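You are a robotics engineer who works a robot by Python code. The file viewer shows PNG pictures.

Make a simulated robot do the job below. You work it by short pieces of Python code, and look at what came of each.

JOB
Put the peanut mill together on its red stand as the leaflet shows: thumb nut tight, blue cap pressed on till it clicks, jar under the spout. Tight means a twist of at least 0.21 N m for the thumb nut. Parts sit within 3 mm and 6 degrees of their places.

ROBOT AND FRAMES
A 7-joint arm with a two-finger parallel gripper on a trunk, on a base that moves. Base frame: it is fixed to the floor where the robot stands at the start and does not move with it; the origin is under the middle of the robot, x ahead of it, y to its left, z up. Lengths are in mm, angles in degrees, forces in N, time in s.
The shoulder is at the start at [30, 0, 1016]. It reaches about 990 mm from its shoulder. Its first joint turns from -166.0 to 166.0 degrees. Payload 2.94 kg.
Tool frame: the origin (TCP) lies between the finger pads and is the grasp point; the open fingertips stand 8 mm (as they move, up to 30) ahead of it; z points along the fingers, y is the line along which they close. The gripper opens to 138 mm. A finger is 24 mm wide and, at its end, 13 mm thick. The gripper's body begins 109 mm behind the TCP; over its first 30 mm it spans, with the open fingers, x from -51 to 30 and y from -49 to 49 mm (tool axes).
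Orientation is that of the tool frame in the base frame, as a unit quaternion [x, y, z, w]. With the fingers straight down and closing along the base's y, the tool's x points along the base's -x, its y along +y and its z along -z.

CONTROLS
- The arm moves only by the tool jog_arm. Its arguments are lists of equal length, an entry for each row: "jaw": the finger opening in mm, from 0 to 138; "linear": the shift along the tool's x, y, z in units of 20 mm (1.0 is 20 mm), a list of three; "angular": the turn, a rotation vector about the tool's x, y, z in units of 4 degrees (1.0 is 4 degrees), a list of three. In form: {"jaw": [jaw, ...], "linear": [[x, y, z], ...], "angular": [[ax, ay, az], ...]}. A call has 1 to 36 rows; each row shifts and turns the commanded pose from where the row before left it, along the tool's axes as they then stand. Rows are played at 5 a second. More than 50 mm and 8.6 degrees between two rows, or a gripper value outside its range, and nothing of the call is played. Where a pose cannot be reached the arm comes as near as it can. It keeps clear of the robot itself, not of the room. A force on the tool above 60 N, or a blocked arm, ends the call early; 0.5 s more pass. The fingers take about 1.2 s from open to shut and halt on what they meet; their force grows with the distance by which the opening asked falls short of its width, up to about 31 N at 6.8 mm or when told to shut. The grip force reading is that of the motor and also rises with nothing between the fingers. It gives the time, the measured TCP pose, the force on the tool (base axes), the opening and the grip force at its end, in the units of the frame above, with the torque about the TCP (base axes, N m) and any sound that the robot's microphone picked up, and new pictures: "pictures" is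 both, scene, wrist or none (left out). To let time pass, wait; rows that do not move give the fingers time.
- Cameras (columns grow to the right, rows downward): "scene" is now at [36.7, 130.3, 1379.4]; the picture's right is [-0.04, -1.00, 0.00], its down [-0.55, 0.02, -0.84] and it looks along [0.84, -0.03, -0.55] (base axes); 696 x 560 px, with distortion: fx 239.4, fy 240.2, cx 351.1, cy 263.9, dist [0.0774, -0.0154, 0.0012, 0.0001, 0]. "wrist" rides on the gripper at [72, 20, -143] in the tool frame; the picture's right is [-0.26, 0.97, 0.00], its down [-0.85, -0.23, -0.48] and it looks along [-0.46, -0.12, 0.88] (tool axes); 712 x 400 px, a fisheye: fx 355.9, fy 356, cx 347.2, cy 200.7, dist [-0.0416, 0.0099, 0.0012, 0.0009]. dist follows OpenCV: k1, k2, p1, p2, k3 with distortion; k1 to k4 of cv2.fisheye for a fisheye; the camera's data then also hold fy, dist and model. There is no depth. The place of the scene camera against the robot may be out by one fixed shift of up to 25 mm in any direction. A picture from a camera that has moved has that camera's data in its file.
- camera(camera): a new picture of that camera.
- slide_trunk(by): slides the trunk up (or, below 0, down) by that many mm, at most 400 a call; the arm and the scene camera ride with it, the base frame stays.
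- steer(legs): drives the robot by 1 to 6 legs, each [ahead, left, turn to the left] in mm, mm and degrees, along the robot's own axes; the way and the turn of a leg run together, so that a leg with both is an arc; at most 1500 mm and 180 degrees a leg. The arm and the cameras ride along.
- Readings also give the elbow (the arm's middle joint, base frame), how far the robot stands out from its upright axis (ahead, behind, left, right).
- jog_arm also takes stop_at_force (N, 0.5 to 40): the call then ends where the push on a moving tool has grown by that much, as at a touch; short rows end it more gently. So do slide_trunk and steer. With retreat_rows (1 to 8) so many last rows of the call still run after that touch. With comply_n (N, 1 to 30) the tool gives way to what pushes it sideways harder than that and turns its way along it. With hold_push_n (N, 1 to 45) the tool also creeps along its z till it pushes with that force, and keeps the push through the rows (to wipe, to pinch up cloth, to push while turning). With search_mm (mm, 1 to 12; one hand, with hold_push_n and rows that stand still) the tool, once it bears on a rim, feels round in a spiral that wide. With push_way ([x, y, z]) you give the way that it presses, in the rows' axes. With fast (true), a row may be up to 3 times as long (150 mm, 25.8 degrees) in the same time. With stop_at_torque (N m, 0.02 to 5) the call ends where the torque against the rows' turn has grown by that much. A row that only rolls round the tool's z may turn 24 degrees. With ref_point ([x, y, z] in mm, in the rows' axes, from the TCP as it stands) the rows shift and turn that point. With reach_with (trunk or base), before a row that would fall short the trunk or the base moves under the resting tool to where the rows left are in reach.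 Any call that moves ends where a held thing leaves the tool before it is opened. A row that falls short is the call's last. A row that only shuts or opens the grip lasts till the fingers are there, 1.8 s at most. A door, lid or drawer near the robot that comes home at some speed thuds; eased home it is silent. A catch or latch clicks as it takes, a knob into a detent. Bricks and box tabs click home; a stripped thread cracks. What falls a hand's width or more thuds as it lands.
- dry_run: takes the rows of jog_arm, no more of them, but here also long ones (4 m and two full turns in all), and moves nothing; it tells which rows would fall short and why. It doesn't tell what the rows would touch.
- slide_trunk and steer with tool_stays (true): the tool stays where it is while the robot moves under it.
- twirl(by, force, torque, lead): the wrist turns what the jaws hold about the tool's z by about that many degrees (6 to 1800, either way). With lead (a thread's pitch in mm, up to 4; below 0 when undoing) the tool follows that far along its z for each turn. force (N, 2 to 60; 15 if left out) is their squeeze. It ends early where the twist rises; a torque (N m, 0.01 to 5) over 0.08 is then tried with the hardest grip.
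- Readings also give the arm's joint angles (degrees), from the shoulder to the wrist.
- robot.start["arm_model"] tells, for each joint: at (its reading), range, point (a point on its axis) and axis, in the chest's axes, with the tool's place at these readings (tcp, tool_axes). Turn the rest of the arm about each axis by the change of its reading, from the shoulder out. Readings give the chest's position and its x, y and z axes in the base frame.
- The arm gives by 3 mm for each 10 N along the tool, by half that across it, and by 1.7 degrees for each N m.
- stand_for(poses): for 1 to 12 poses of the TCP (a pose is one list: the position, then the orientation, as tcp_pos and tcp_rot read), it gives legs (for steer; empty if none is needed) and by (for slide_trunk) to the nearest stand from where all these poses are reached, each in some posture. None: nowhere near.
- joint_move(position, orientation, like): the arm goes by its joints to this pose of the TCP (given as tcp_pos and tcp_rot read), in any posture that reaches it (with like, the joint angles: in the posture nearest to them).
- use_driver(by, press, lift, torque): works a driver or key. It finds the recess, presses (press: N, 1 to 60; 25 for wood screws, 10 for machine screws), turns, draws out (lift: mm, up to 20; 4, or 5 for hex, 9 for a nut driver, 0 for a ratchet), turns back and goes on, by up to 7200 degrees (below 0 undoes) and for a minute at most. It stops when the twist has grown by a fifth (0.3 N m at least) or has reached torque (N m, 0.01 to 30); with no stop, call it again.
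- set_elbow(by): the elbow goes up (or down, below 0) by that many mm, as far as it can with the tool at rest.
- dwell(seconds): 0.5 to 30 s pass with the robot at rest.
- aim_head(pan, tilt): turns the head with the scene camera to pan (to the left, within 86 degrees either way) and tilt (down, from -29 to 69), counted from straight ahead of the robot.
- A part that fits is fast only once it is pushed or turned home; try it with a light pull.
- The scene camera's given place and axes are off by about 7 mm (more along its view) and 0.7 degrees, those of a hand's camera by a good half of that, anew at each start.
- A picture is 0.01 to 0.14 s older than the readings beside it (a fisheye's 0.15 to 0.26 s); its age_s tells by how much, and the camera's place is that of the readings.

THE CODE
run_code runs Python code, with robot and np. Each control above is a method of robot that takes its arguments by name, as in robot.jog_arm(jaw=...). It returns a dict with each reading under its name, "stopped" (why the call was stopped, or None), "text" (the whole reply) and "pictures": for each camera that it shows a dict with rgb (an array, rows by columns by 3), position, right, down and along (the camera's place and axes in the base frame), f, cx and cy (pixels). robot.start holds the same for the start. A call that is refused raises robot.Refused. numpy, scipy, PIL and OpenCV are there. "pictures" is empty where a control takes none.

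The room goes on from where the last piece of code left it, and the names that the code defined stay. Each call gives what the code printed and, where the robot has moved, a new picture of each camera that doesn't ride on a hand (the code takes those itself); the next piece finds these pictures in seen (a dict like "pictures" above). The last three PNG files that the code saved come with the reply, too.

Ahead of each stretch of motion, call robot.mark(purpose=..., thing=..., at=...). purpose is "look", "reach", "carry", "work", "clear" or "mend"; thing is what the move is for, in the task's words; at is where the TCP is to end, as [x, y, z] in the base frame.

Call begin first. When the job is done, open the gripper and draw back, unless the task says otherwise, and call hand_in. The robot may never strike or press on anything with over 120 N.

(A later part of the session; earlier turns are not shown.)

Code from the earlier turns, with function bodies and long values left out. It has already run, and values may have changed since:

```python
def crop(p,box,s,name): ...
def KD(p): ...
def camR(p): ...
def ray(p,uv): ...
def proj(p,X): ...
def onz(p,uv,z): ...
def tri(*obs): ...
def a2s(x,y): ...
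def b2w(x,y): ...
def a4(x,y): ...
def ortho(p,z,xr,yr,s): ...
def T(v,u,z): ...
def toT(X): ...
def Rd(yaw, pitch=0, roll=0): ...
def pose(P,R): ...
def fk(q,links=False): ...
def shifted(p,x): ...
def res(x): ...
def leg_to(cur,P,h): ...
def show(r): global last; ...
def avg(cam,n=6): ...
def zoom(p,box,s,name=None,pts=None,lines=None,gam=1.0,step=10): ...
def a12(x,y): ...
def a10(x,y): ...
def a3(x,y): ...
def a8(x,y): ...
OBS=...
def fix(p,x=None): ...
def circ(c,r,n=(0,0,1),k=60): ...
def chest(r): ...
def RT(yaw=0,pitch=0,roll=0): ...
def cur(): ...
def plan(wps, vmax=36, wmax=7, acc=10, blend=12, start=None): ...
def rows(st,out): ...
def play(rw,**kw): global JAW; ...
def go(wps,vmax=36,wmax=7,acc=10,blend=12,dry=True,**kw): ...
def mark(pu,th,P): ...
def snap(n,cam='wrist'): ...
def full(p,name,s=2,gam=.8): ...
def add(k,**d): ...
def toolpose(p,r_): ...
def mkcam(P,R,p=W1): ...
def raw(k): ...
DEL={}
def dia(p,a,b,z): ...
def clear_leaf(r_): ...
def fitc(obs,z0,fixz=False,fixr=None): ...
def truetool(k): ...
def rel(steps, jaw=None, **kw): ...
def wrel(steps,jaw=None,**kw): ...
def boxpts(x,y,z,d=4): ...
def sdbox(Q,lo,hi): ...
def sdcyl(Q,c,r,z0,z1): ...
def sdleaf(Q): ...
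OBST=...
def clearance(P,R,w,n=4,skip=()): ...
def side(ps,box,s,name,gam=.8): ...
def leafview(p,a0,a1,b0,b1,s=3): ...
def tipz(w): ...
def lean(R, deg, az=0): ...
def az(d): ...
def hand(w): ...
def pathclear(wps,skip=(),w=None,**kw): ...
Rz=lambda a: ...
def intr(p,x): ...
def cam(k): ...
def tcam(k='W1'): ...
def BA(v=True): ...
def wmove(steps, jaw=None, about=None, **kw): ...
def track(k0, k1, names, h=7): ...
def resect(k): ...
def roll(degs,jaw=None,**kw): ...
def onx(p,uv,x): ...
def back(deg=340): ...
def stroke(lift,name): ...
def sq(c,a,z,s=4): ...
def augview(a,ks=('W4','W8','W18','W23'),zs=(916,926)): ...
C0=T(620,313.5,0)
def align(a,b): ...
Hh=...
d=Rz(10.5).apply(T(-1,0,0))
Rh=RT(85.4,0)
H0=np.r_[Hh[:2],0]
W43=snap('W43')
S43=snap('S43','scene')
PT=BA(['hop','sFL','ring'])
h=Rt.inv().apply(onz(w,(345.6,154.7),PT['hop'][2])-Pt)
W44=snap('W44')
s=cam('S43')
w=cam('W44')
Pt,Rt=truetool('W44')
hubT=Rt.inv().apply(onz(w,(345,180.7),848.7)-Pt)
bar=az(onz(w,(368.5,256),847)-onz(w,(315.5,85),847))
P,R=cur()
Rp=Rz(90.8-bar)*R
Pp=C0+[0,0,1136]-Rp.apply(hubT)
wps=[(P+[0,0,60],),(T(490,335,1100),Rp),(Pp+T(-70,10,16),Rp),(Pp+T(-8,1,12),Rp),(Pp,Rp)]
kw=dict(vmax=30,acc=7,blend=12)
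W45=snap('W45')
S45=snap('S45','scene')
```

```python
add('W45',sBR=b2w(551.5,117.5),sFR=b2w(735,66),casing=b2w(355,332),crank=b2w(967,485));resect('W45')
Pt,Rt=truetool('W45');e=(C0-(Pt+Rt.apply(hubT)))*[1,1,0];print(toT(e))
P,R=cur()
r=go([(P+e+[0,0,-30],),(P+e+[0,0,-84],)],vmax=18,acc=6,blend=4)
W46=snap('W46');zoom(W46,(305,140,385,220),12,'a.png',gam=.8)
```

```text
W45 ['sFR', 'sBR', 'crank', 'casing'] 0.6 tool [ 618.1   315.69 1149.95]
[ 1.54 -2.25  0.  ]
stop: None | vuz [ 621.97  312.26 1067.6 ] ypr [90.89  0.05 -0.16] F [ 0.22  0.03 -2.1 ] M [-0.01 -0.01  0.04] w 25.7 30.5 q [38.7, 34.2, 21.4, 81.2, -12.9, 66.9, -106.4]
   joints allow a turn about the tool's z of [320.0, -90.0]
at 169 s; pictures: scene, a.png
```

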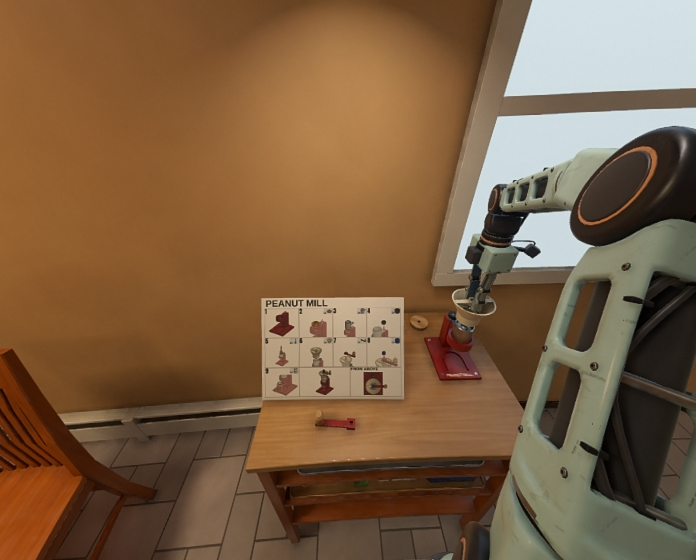

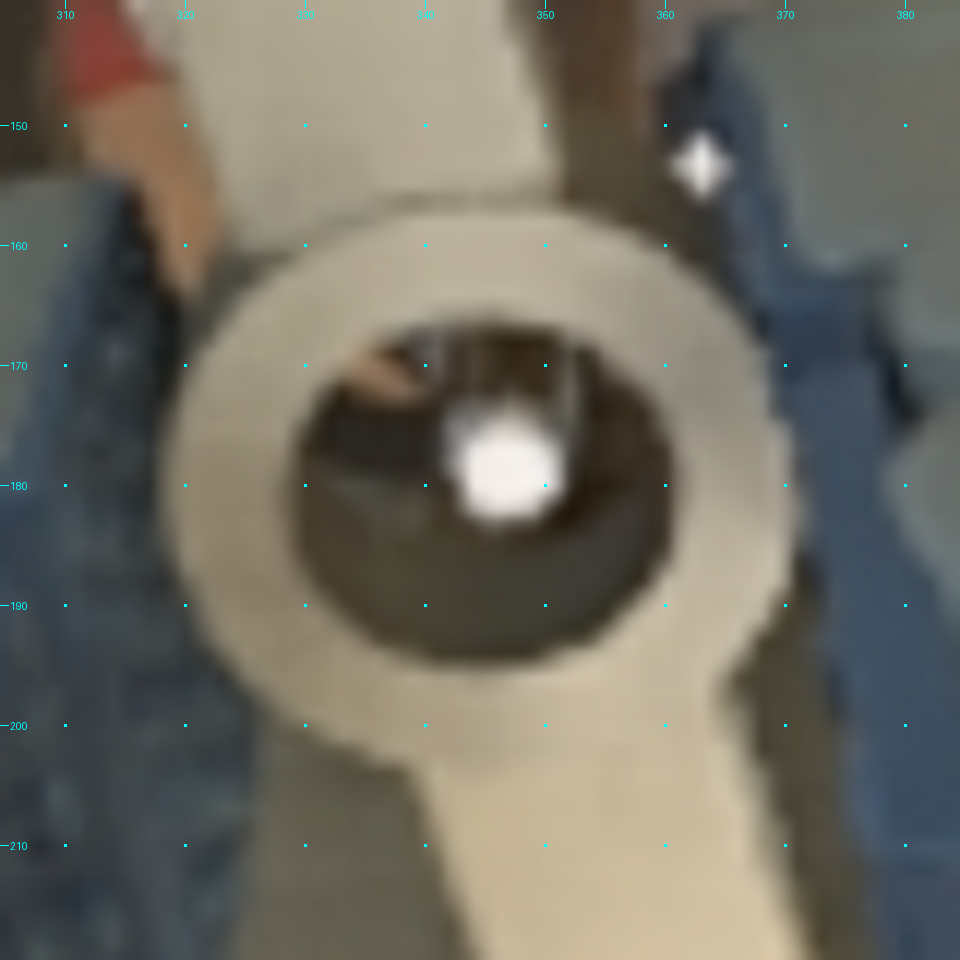

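```python
r=wmove([(-1,.2,-2)]+[(0,0,-3)]*19,stop_at_force=4)
W47=snap('W47');S47=snap('S47','scene');zoom(W47,(220,60,470,290),5,'a.png',gam=.9);zoom(S47,(410,260,530,380),9,'b.png',gam=.7)
```

```text
stop: stopped in row 14: the force on the tool changed by as much as was asked; the commanded pose now lies on the row's line, as far along as the tool got | vuz [ 620.33  312.02 1033.9 ] ypr [90.73 -0.05 -0.1 ] F [1.3  0.02 0.7 ] M [-0.02 -0.    0.01] w 25.7 30.6 q [38.5, 35.9, 20.8, 84.3, -13.7, 62.3, -105.7]
   joints allow a turn about the tool's z of [320.0, -90.0]
   stopped in row 14 the force on the tool changed by as much as was asked; the commanded pose now lies on the row's line, as far along as the tool got
at 172 s; pictures: scene, a.png, b.png
```

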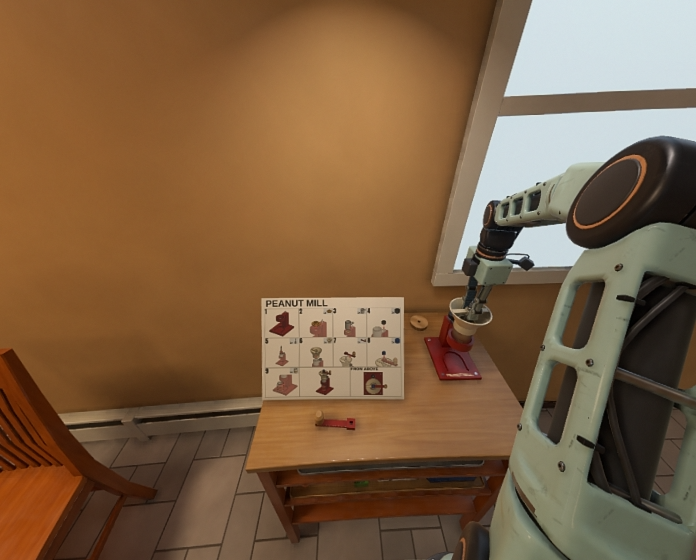

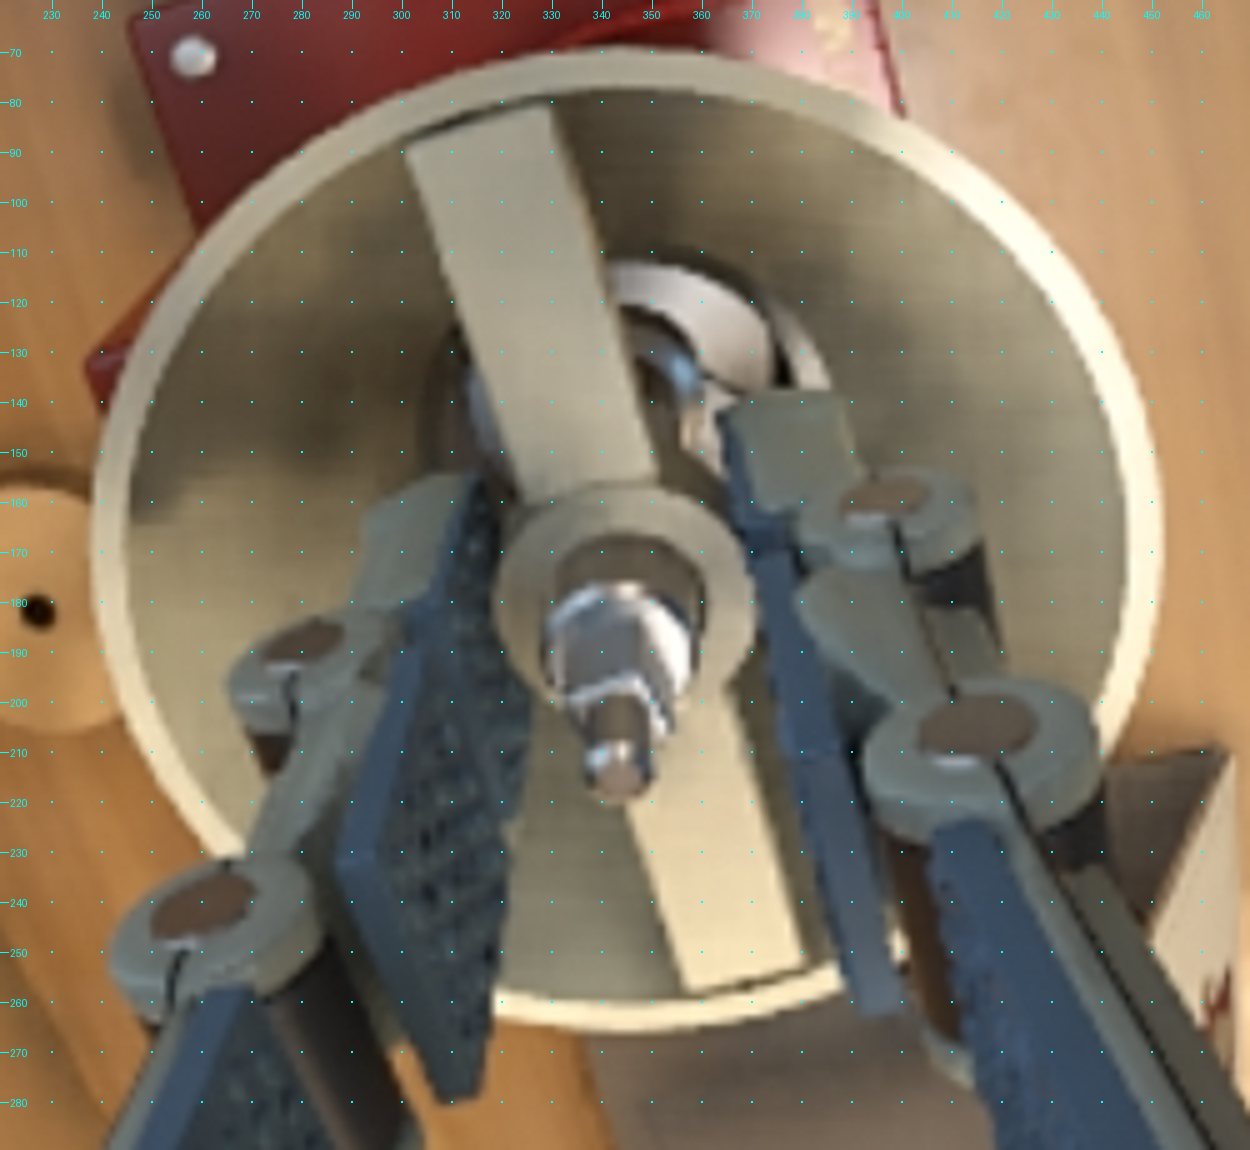

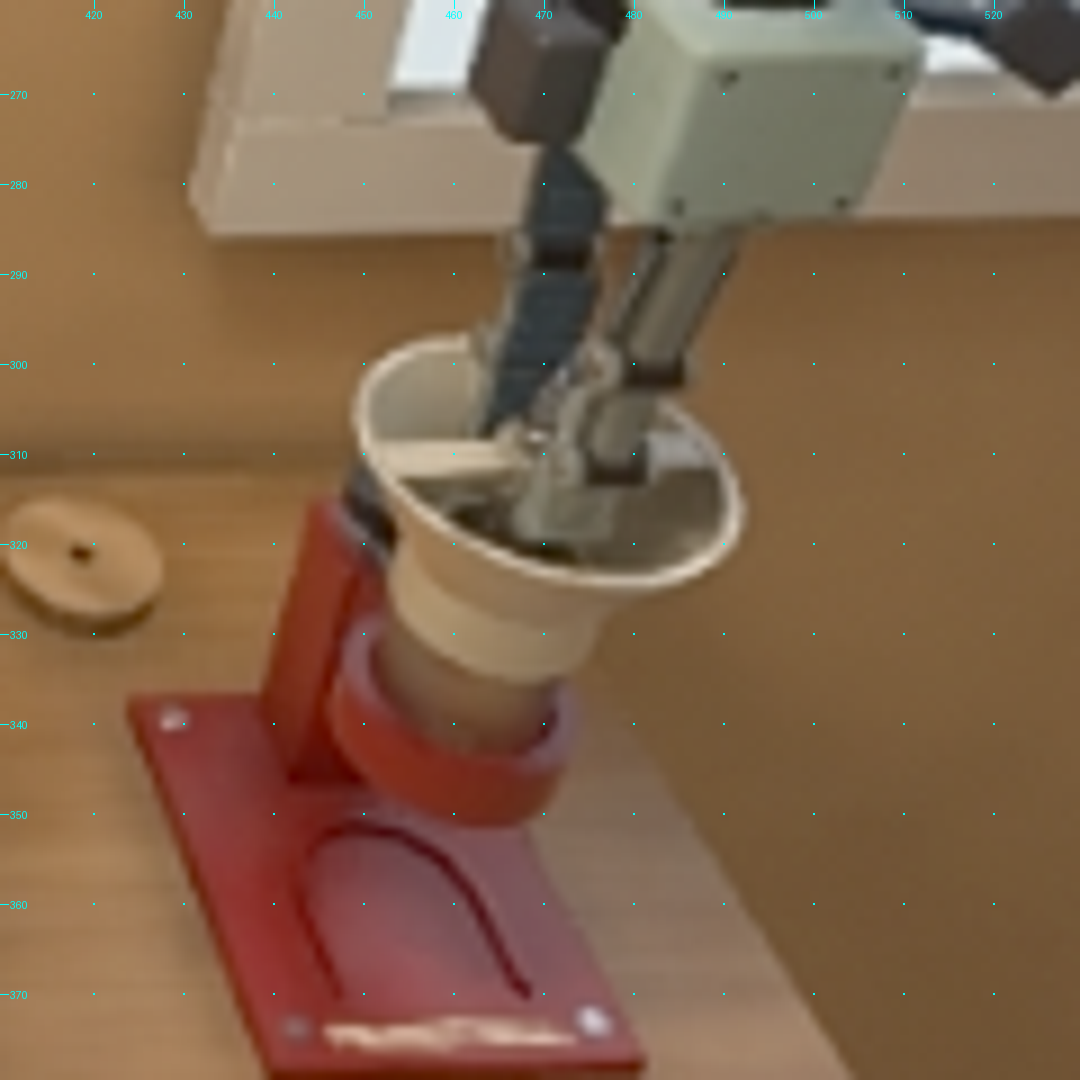

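```python
def edge_z(k,uv,rad,far=True,c=Hh):
    p=cam(k);d=ray(p,uv);o=p['position'][:2]-c[:2];a=d[:2]@d[:2];b=2*o@d[:2];cc=o@o-rad**2;D=b*b-4*a*cc
    t=(-b+(1 if far else -1)*np.sqrt(max(D,0)))/2/a;return round(float(p['position'][2]+t*d[2]),1)
for z in(790,795,800): fitc([(cam('W43'),[(314,131),(376.5,129),(346,99.7),(366,107),(317,116),(372,144),(319,146)])],z,True)
print('far lower edge',[edge_z('W12',(196,161.3),r_) for r_ in(21,22,23)],[edge_z('W12',(176,148),r_) for r_ in(21,22,23)],'far upper',[edge_z('W12',(195,167),r_) for r_ in(21,22,23)])
mark('work','hopper',cur()[0])
r=wmove([(0,0,-1.3),(0,0,-1.2),(0,0,0),(0,0,0)])
```

```text
circle [470.65 341.13 790.  ] dia 46.83 rms 0.1
circle [470.1  339.66 795.  ] dia 45.91 rms 0.1
circle [469.55 338.19 800.  ] dia 44.98 rms 0.1
far lower edge [791.9, 790.1, 788.4] [792.2, 790.6, 789.0] far upper [804.2, 802.2, 800.3]
stop: None | vuz [ 620.42  312.07 1033.9 ] ypr [90.73 -0.    0.  ] F [-0.44 -0.05  4.2 ] M [-0.01  0.05  0.  ] w 25.7 30.6 q [38.4, 36.0, 20.8, 84.1, -13.7, 62.3, -105.7]
   mean force [-0.18, 0.62, 4.3]
   joints allow a turn about the tool's z of [320.0, -90.0]
at 173 s; pictures: scene
```

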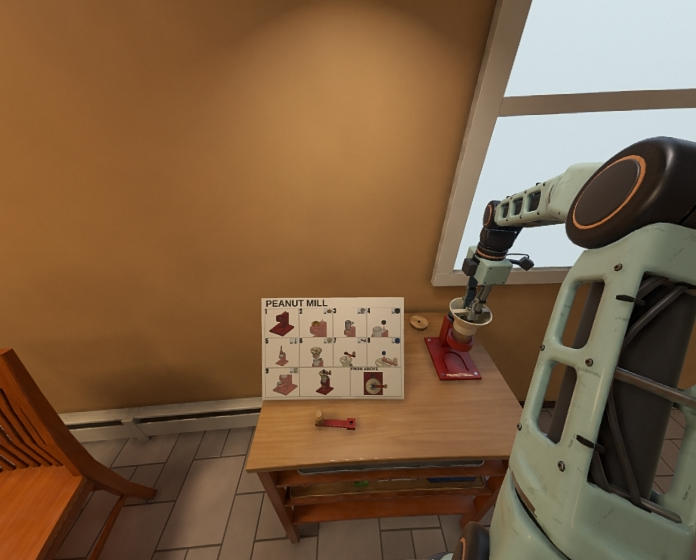

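```python
HELD=None
OBST['hopper']=lambda Q:np.minimum(sdcyl(Q,(620,313.6),56,985,1021),sdcyl(Q,(620,313.6),32,948,985))
mark('clear','hopper',cur()[0]+[0,0,62])
r=wmove([(0,0,2),(0,0,0)],[37,37])
W48=snap('W48')
P,R=cur();r=go([(P+[0,0,62],)],vmax=24,acc=9)
W49=snap('W49');side((W48,W49),(315,115,375,230),11,'a.png',.8)
w=cam('W45');a,b=onz(w,b2w(963,495),785),onz(w,b2w(960,545),785);print(az(b-a),toT(PT['crank']))
s=fix(S47);zoom(S47,(305,400,365,440),16,'c.png',gam=.7);zoom(W45,(460,222,505,297),14,'b.png',gam=.9)
```

```text
stop: None | vuz [ 620.64  313.54 1032.2 ] ypr [90.73 -0.    0.  ] F [ 0.5  -0.39  0.2 ] M [-0.03  0.01 -0.03] w 36.8 0.1 q [38.5, 36.0, 20.8, 84.3, -13.7, 62.2, -105.7]
   joints allow a turn about the tool's z of [320.0, -90.0]
stop: None | vuz [ 620.45  313.29 1093.8 ] ypr [90.73 -0.    0.  ] F [-1.36 -0.66 -0.2 ] M [ 0.03  0.03 -0.02] w 36.8 0.1 q [38.7, 32.6, 21.6, 79.3, -12.2, 70.4, -107.0]
   joints allow a turn about the tool's z of [320.0, -90.0]
85.75617442401446 [441.92 663.45 787.8 ]
at 175 s; pictures: scene, a.png, c.png, b.png
```

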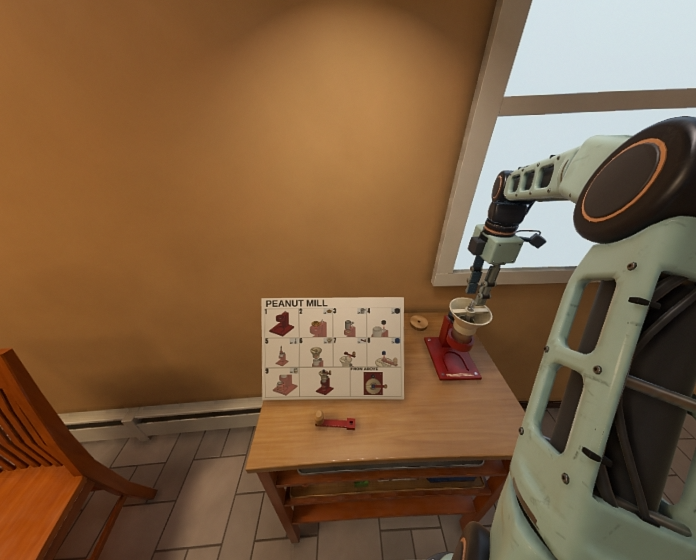

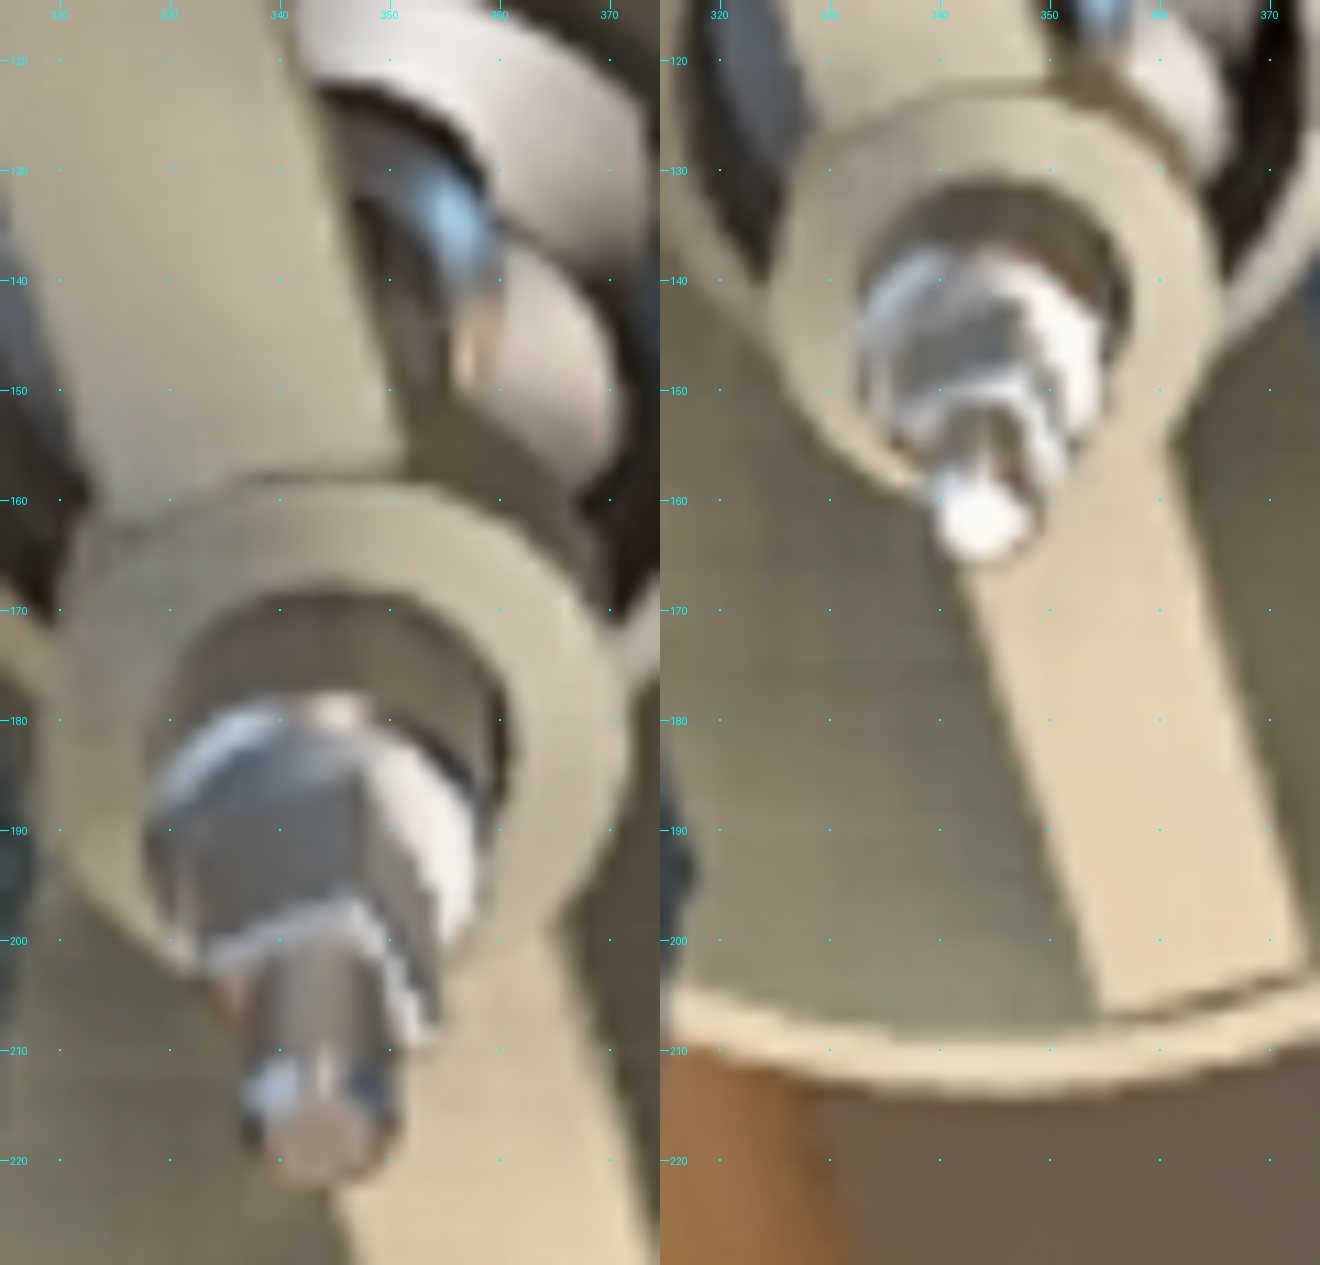

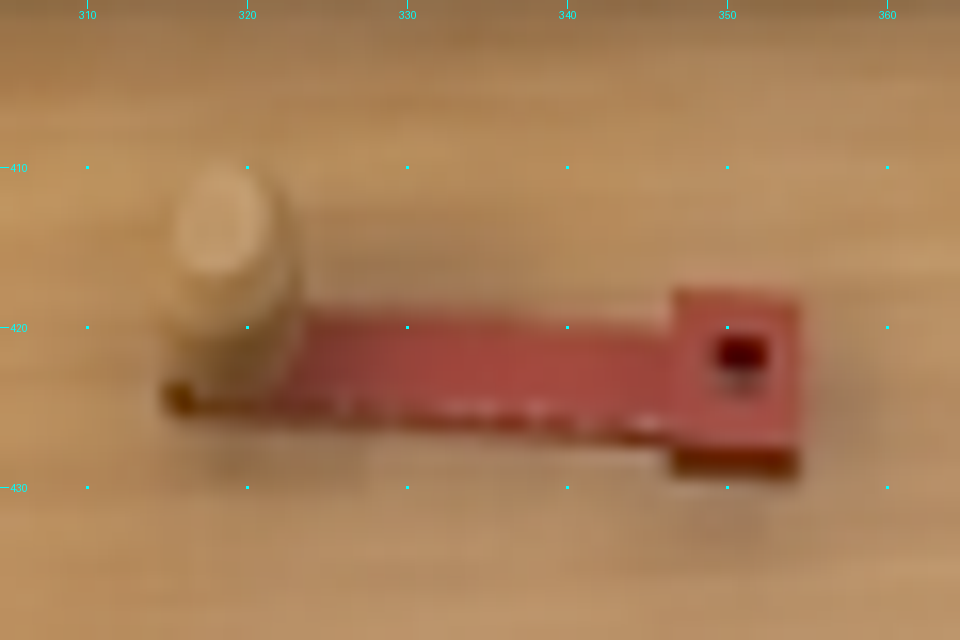

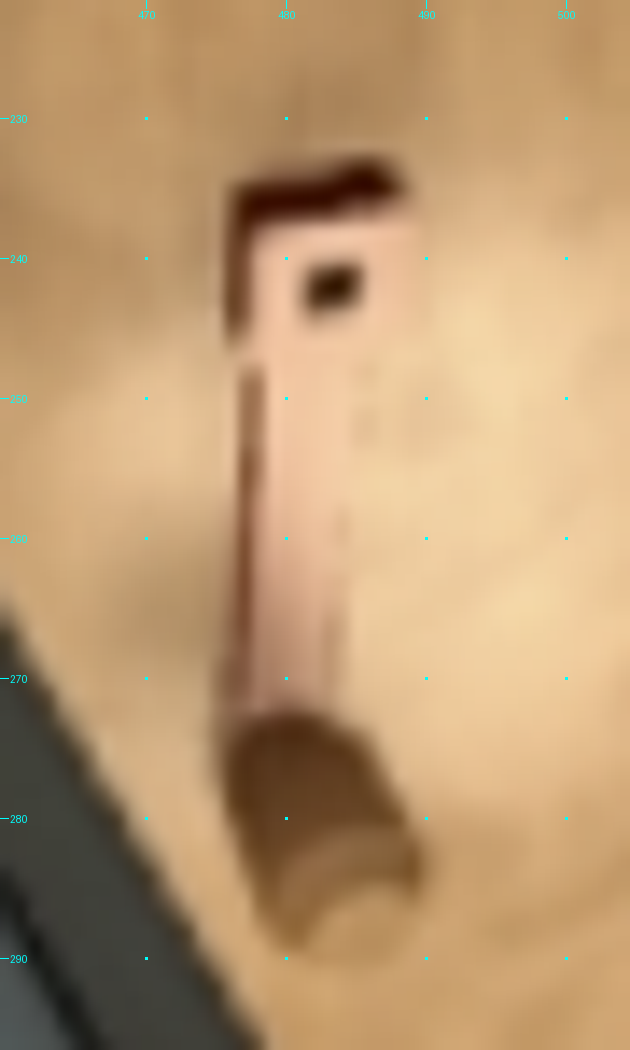

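```python
zoom(W49,(220,20,470,230),5,'c.png',gam=.9)
for k,a,b in[('W48',(333.3,202.3),(346.5,197.3)),('W48',(347.3,197.5),(352.8,209)),('W49',(336.5,152.8),(347,149.3)),('W49',(347.3,149.6),(351,158.3))]:
    A,B_=onz(cam(k),a,1042),onz(cam(k),b,1042);print(k,round((az(B_-A)+45)%90-45,1),np.linalg.norm(B_-A))
s=fix(S47);print(az(onz(s,(318,425.2),784)-onz(s,(346,427),784)))
Rc=RT(86,0);K0=T(442,663.5,0)
wps=[(T(520,370,1085),Rc),(T(450,600,950),Rc,40),(K0+[0,0,885],Rc,40),(K0+[0,0,848],Rc,40)];print(pathclear(wps))
mark('reach','crank',K0+[0,0,812])
r=go(wps)
W50=snap('W50');full(W50,'a.png');zoom(W50,(290,100,410,220),9,'b.png',gam=.8)
```

```text
W48 8.6 6.305751187843991
W48 8.3 6.290180419489435
W49 4.9 6.6648233480494765
W49 7.1 6.04245952493939
84.39926093221685
([((7.1, 'f-', 'auger'), 1), ((8.6, 'f-', 'auger'), 2), ((9.8, 'f-', 'auger'), 0), ((33.5, 'f-', 'hopper'), 3), ((38.1, 'f+', 'table'), 18)], 19)
stop: None | vuz [443.16 662.68 846.  ] ypr [86.07  0.05 -0.15] F [-0.66  0.28  0.4 ] M [ 0.05 -0.    0.03] w 40.0 0.0 q [-6.8, 34.1, 14.4, 132.0, -29.1, 16.7, -39.1]
   joints allow a turn about the tool's z of [300.0, -170.0]
at 179 s; pictures: scene, c.png, a.png, b.png
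```

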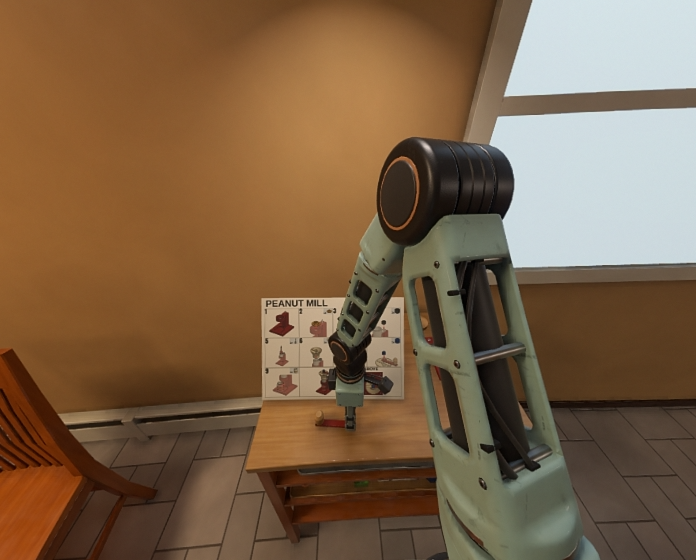

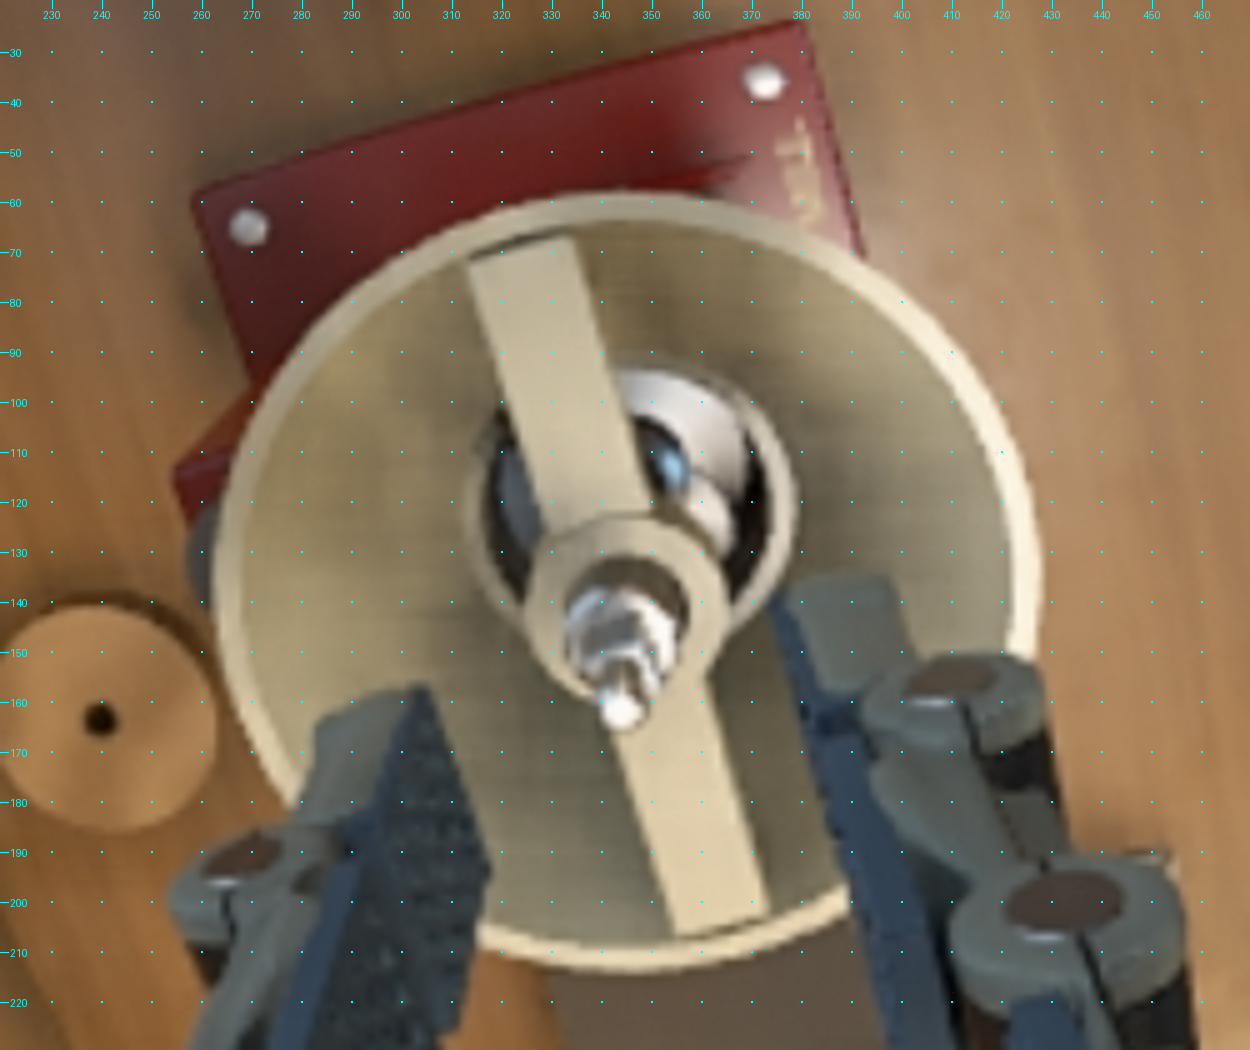

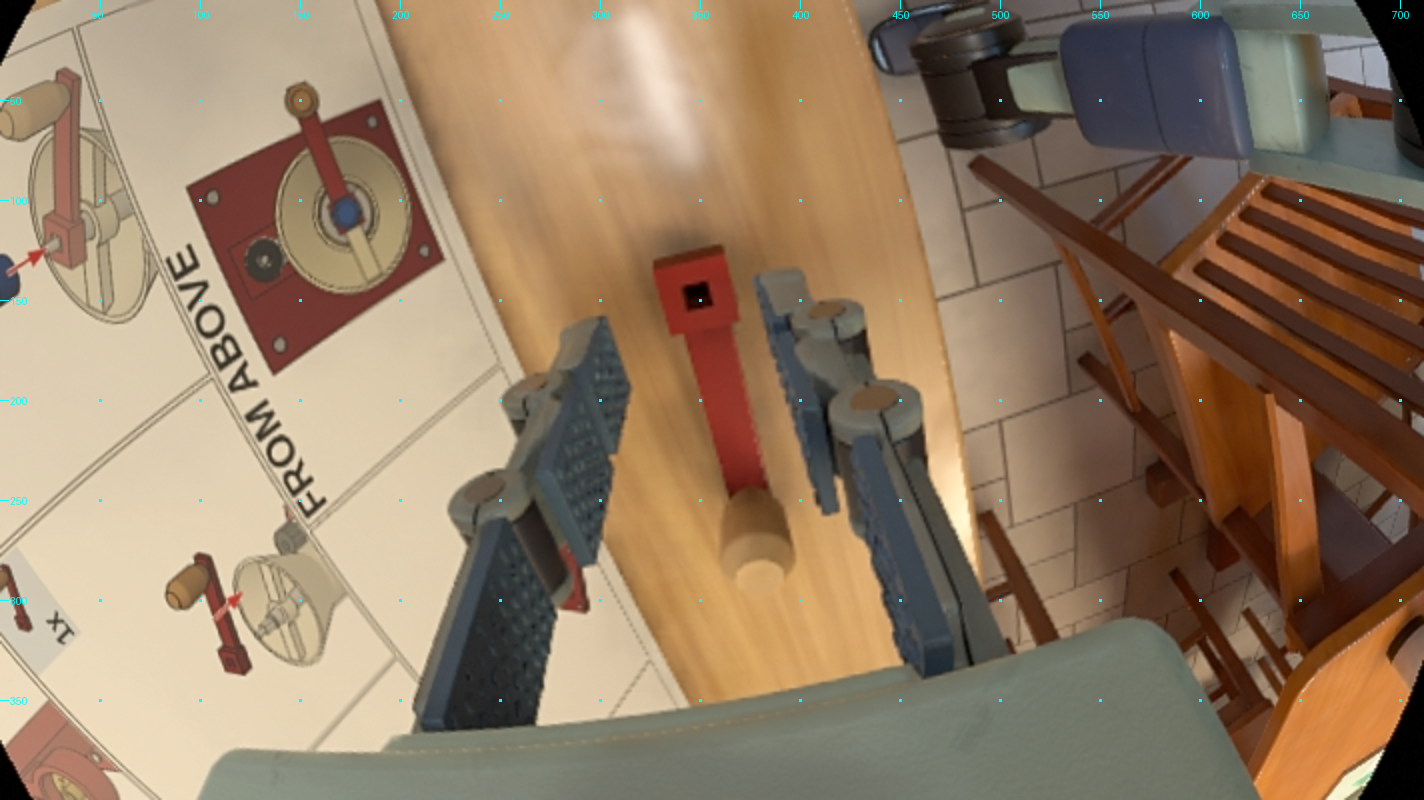

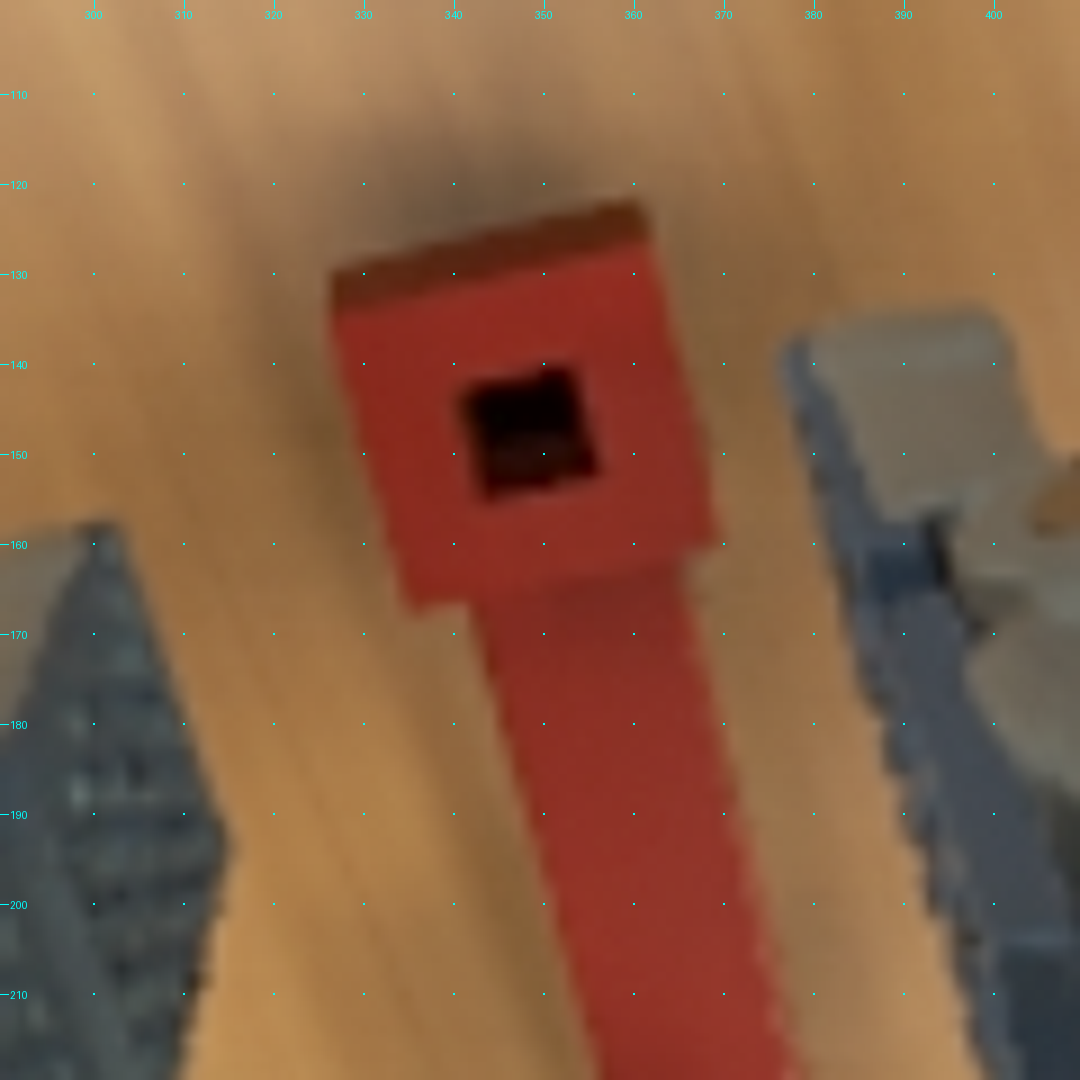

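```python
add('W50',crank=(348.5,147.7));OBS['crank'].pop('W1');OBS['crank'].pop('W0')
add('W49',sBR=(269.3,65),sFR=(372.6,35.7),pin=(344,161.8));add('S43',pin=(472.7,301),sBL=(428.8,339.5),sFL=(442.3,374));add('W48',pin=(343.7,218.2))
PT=BA(['crank','pin'])
w=cam('W50');Pt,Rt=truetool('W50');zc=PT['crank'][2]
q=onz(w,np.array([(326.3,134.7),(362,126.3),(369.5,160),(335,168)]),zc);print(np.linalg.norm(q-np.roll(q,1,0),axis=1))
q2=onz(w,np.array([(340.7,143),(353.3,140),(356.3,152.3),(343.5,155.3)]),zc);print(np.linalg.norm(q2-np.roll(q2,1,0),axis=1))
ka=az(onz(w,(367.5,216),zc-3)-onz(w,(353.6,166),zc-3));h=Rt.inv().apply(q.mean(0)-Pt);print(ka,h,[proj(w,q[1]-[0,0,d]) for d in(8,10)])
P,R=cur();Rc=RT(ka,0);d=(q.mean(0)-Pt)*[1,1,0]+Rc.apply([-1,0,0])
r=go([(P+d+[0,0,-18],Rc,32),(P+d+[0,0,-34.3],Rc,32)],vmax=11,acc=5,blend=4,wmax=2)
if r['stopped'] is None and np.linalg.norm(r['force'])<2.5: r=rel([[0,0,0]],0)
W51=snap('W51');zoom(W51,(280,130,430,345),5,'b.png',gam=.8)
```

```text
{'S': array([ 4.16, 13.78,  1.68, -0.06, -0.58, -0.03]), 'W': array([ 1.13,  1.57, -4.02, -0.36,  0.25,  0.18])} {'W': array([ 0.,  0.,  0., -0.]), 'S': array([-0.,  0., -0., -0.])} 192.2 cam in tool [  73.91   20.03 -147.08]
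crank [441.26 663.02 787.49] {'S1': 0.3, 'S0': 0.4, 'W2': 0.4, 'W18': 0.3, 'W45': 0.2, 'W50': 0.2}
pin [ 620.54  313.9  1052.89] {'W49': 0.0, 'S43': 0.1, 'W48': 0.0}
[22.69 22.18 22.56 22.26]
[8.29 7.92 8.29 8.15]
85.53932177425679 [ 0.72  1.85 58.46] [array([361.47, 122.6 ]), array([361.34, 121.72])]
stop: None | vuz [439.56 664.13 814.8 ] ypr [85.45 -0.05 -0.1 ] F [-0.44  0.31  0.1 ] M [0.   0.01 0.02] w 31.9 0.1 q [-11.8, 39.1, 9.3, 131.4, -31.2, 11.4, -35.9]
   joints allow a turn about the tool's z of [300.0, -170.0]
stop: None | vuz [439.61 664.05 814.9 ] ypr [85.45  0.05 -0.15] F [-0.78 -0.27 -0.4 ] M [ 0.02  0.01 -0.01] w 22.9 30.9 q [-11.8, 39.1, 9.3, 131.4, -31.2, 11.3, -35.9]
   mean force [-0.13, 0.08, -0.11]
   joints allow a turn about the tool's z of [300.0, -170.0]
at 181 s; pictures: scene, b.png
```

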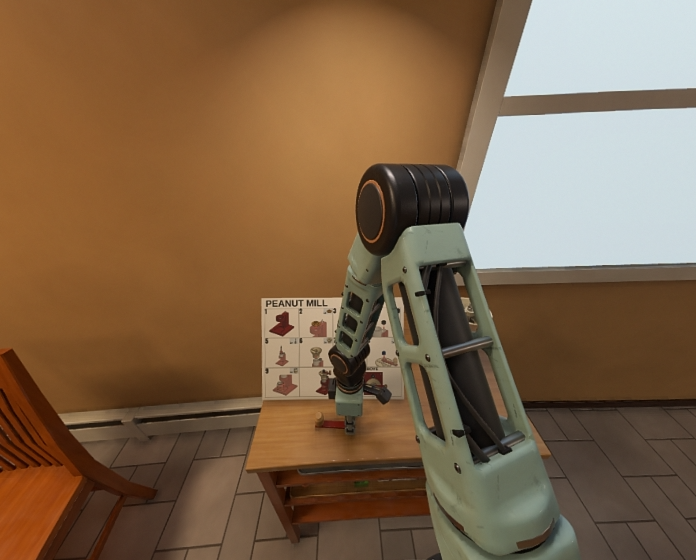

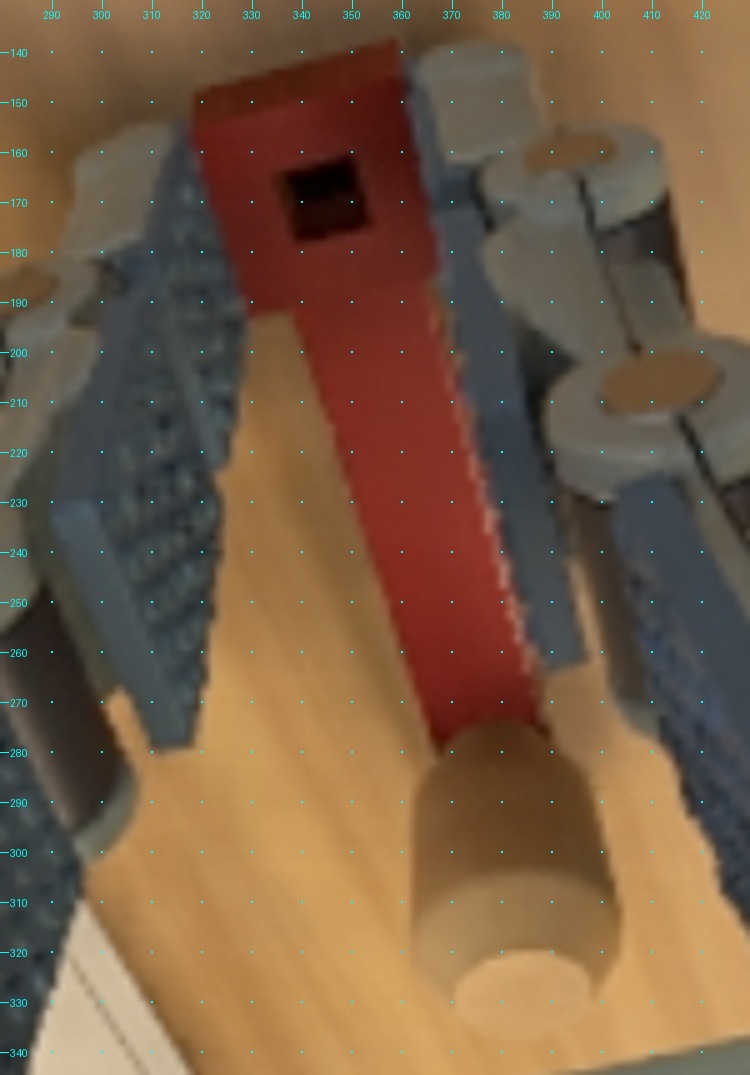

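```python
r=rel([[0,0,0]],27)
r=rel([[0,0,1.5],[0,0,1.2],[0,0,.9],[0,0,0]])
if r['force'][2]>1.5: r=rel([[0,0,-r['force'][2]*.3-.2]])
r=rel([[0,0,0]],0)
W52=snap('W52');side((W51,W52),(290,125,400,215),6,'b.png')
```

```text
stop: None | vuz [439.56 664.13 814.8 ] ypr [85.45  0.05 -0.15] F [-0.06 -0.64  0.3 ] M [-0.02 -0.01 -0.01] w 27.3 0.0 q [-11.8, 39.1, 9.3, 131.4, -31.1, 11.4, -35.9]
   mean force [-0.02, -0.01, 0.04]
   joints allow a turn about the tool's z of [300.0, -170.0]
stop: None | vuz [439.48 664.08 811.2 ] ypr [85.45  0.05 -0.15] F [-0.08  0.31 -1.5 ] M [-0.   -0.01  0.03] w 27.3 0.0 q [-12.2, 39.8, 8.7, 131.2, -31.4, 10.7, -35.7]
   joints allow a turn about the tool's z of [300.0, -170.0]
stop: None | vuz [439.61 664.05 811.1 ] ypr [85.45  0.05 -0.15] F [-0.22 -0.03 -0.1 ] M [-0.02 -0.04 -0.02] w 22.9 31.2 q [-12.2, 39.8, 8.7, 131.2, -31.4, 10.7, -35.7]
   mean force [0.3, 0.11, -0.11]
   joints allow a turn about the tool's z of [300.0, -170.0]
at 184 s; pictures: scene, b.png
```

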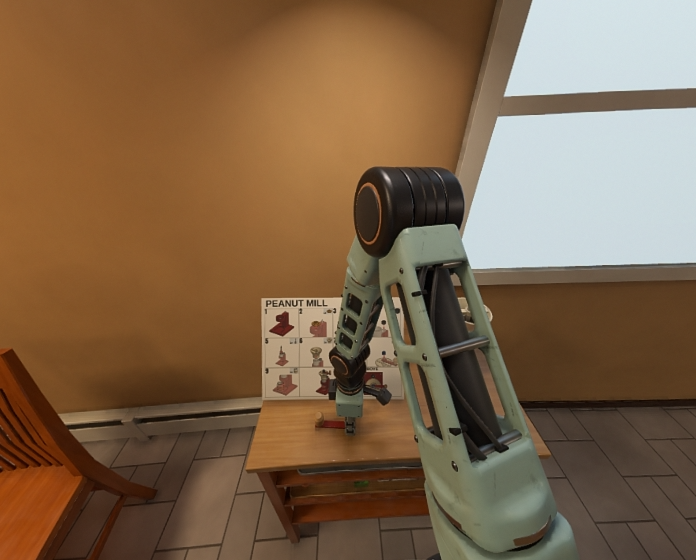

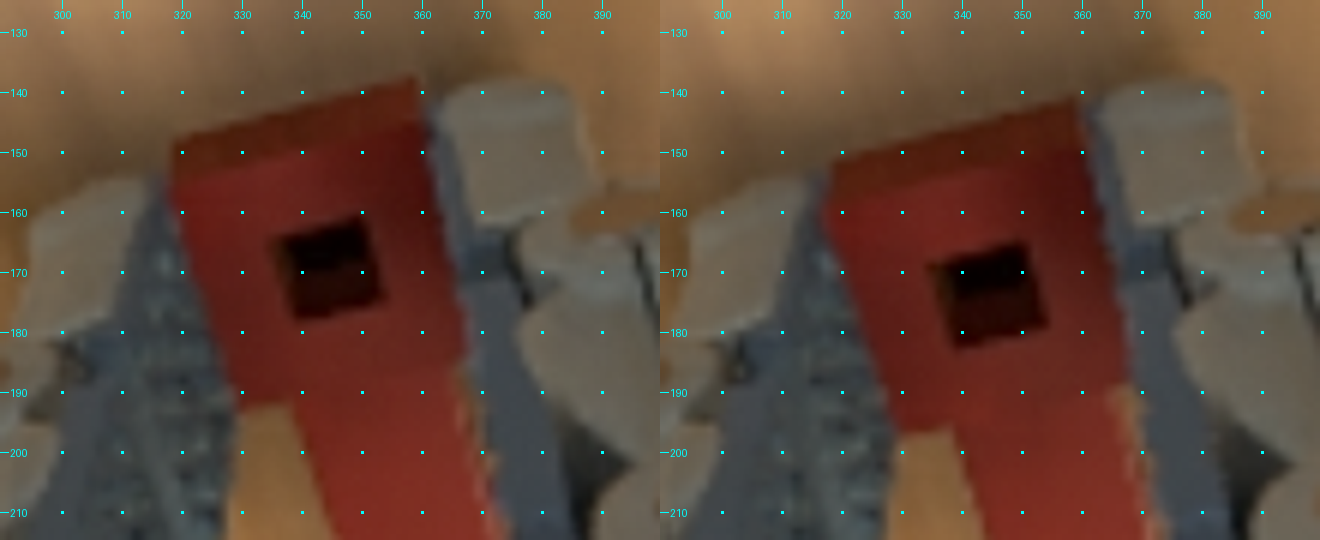

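```python
tc=tcam();holeT=onz(tc,(344,173.8),23.5);print(holeT)
HELD=np.concatenate([boxpts((-100,11),(-11,11),(23.5,32.5)),boxpts((-106,-78),(-14,14),(-15,30))])
PIN=PT['pin'];P,R=cur();Rp=RT(-83.3,0);Pp=np.r_[PIN[:2],1124]-Rp.apply(holeT*[1,1,0])
wps=[(P+[0,0,45],),(T(440,590,960),RT(35)),(T(480,430,1120),RT(-40)),(Pp+T(-25,18,12),Rp),(Pp,Rp)];kw=dict(vmax=30,wmax=8,acc=6,blend=14)
print(pathclear(wps,('table',),23,**kw))
mark('carry','crank',Pp-[0,0,60])
r=go(wps,**kw)
W53=snap('W53');full(W53,'a.png');side((W52,W53),(285,110,420,345),5,'b.png')
```

```text
[-0.48 -1.05 23.5 ]
([((39.2, 'f-', 'foot'), 0), ((39.3, 'f-', 'auger'), 29), ((40.3, 'f+', 'auger'), 28), ((41.5, 'f-', 'foot'), 1), ((42.6, 'f+', 'auger'), 27)], 30)
stop: None | vuz [ 623.75  314.28 1122.5 ] ypr [-83.31   0.02  -0.41] F [ 0.06  0.28 -0.9 ] M [0.07 0.01 0.  ] w 22.9 30.5 q [18.2, 31.0, -9.1, 75.0, 4.5, 74.6, 56.0]
   joints allow a turn about the tool's z of [140.0, -260.0]
at 190 s; pictures: scene, a.png, b.png
```

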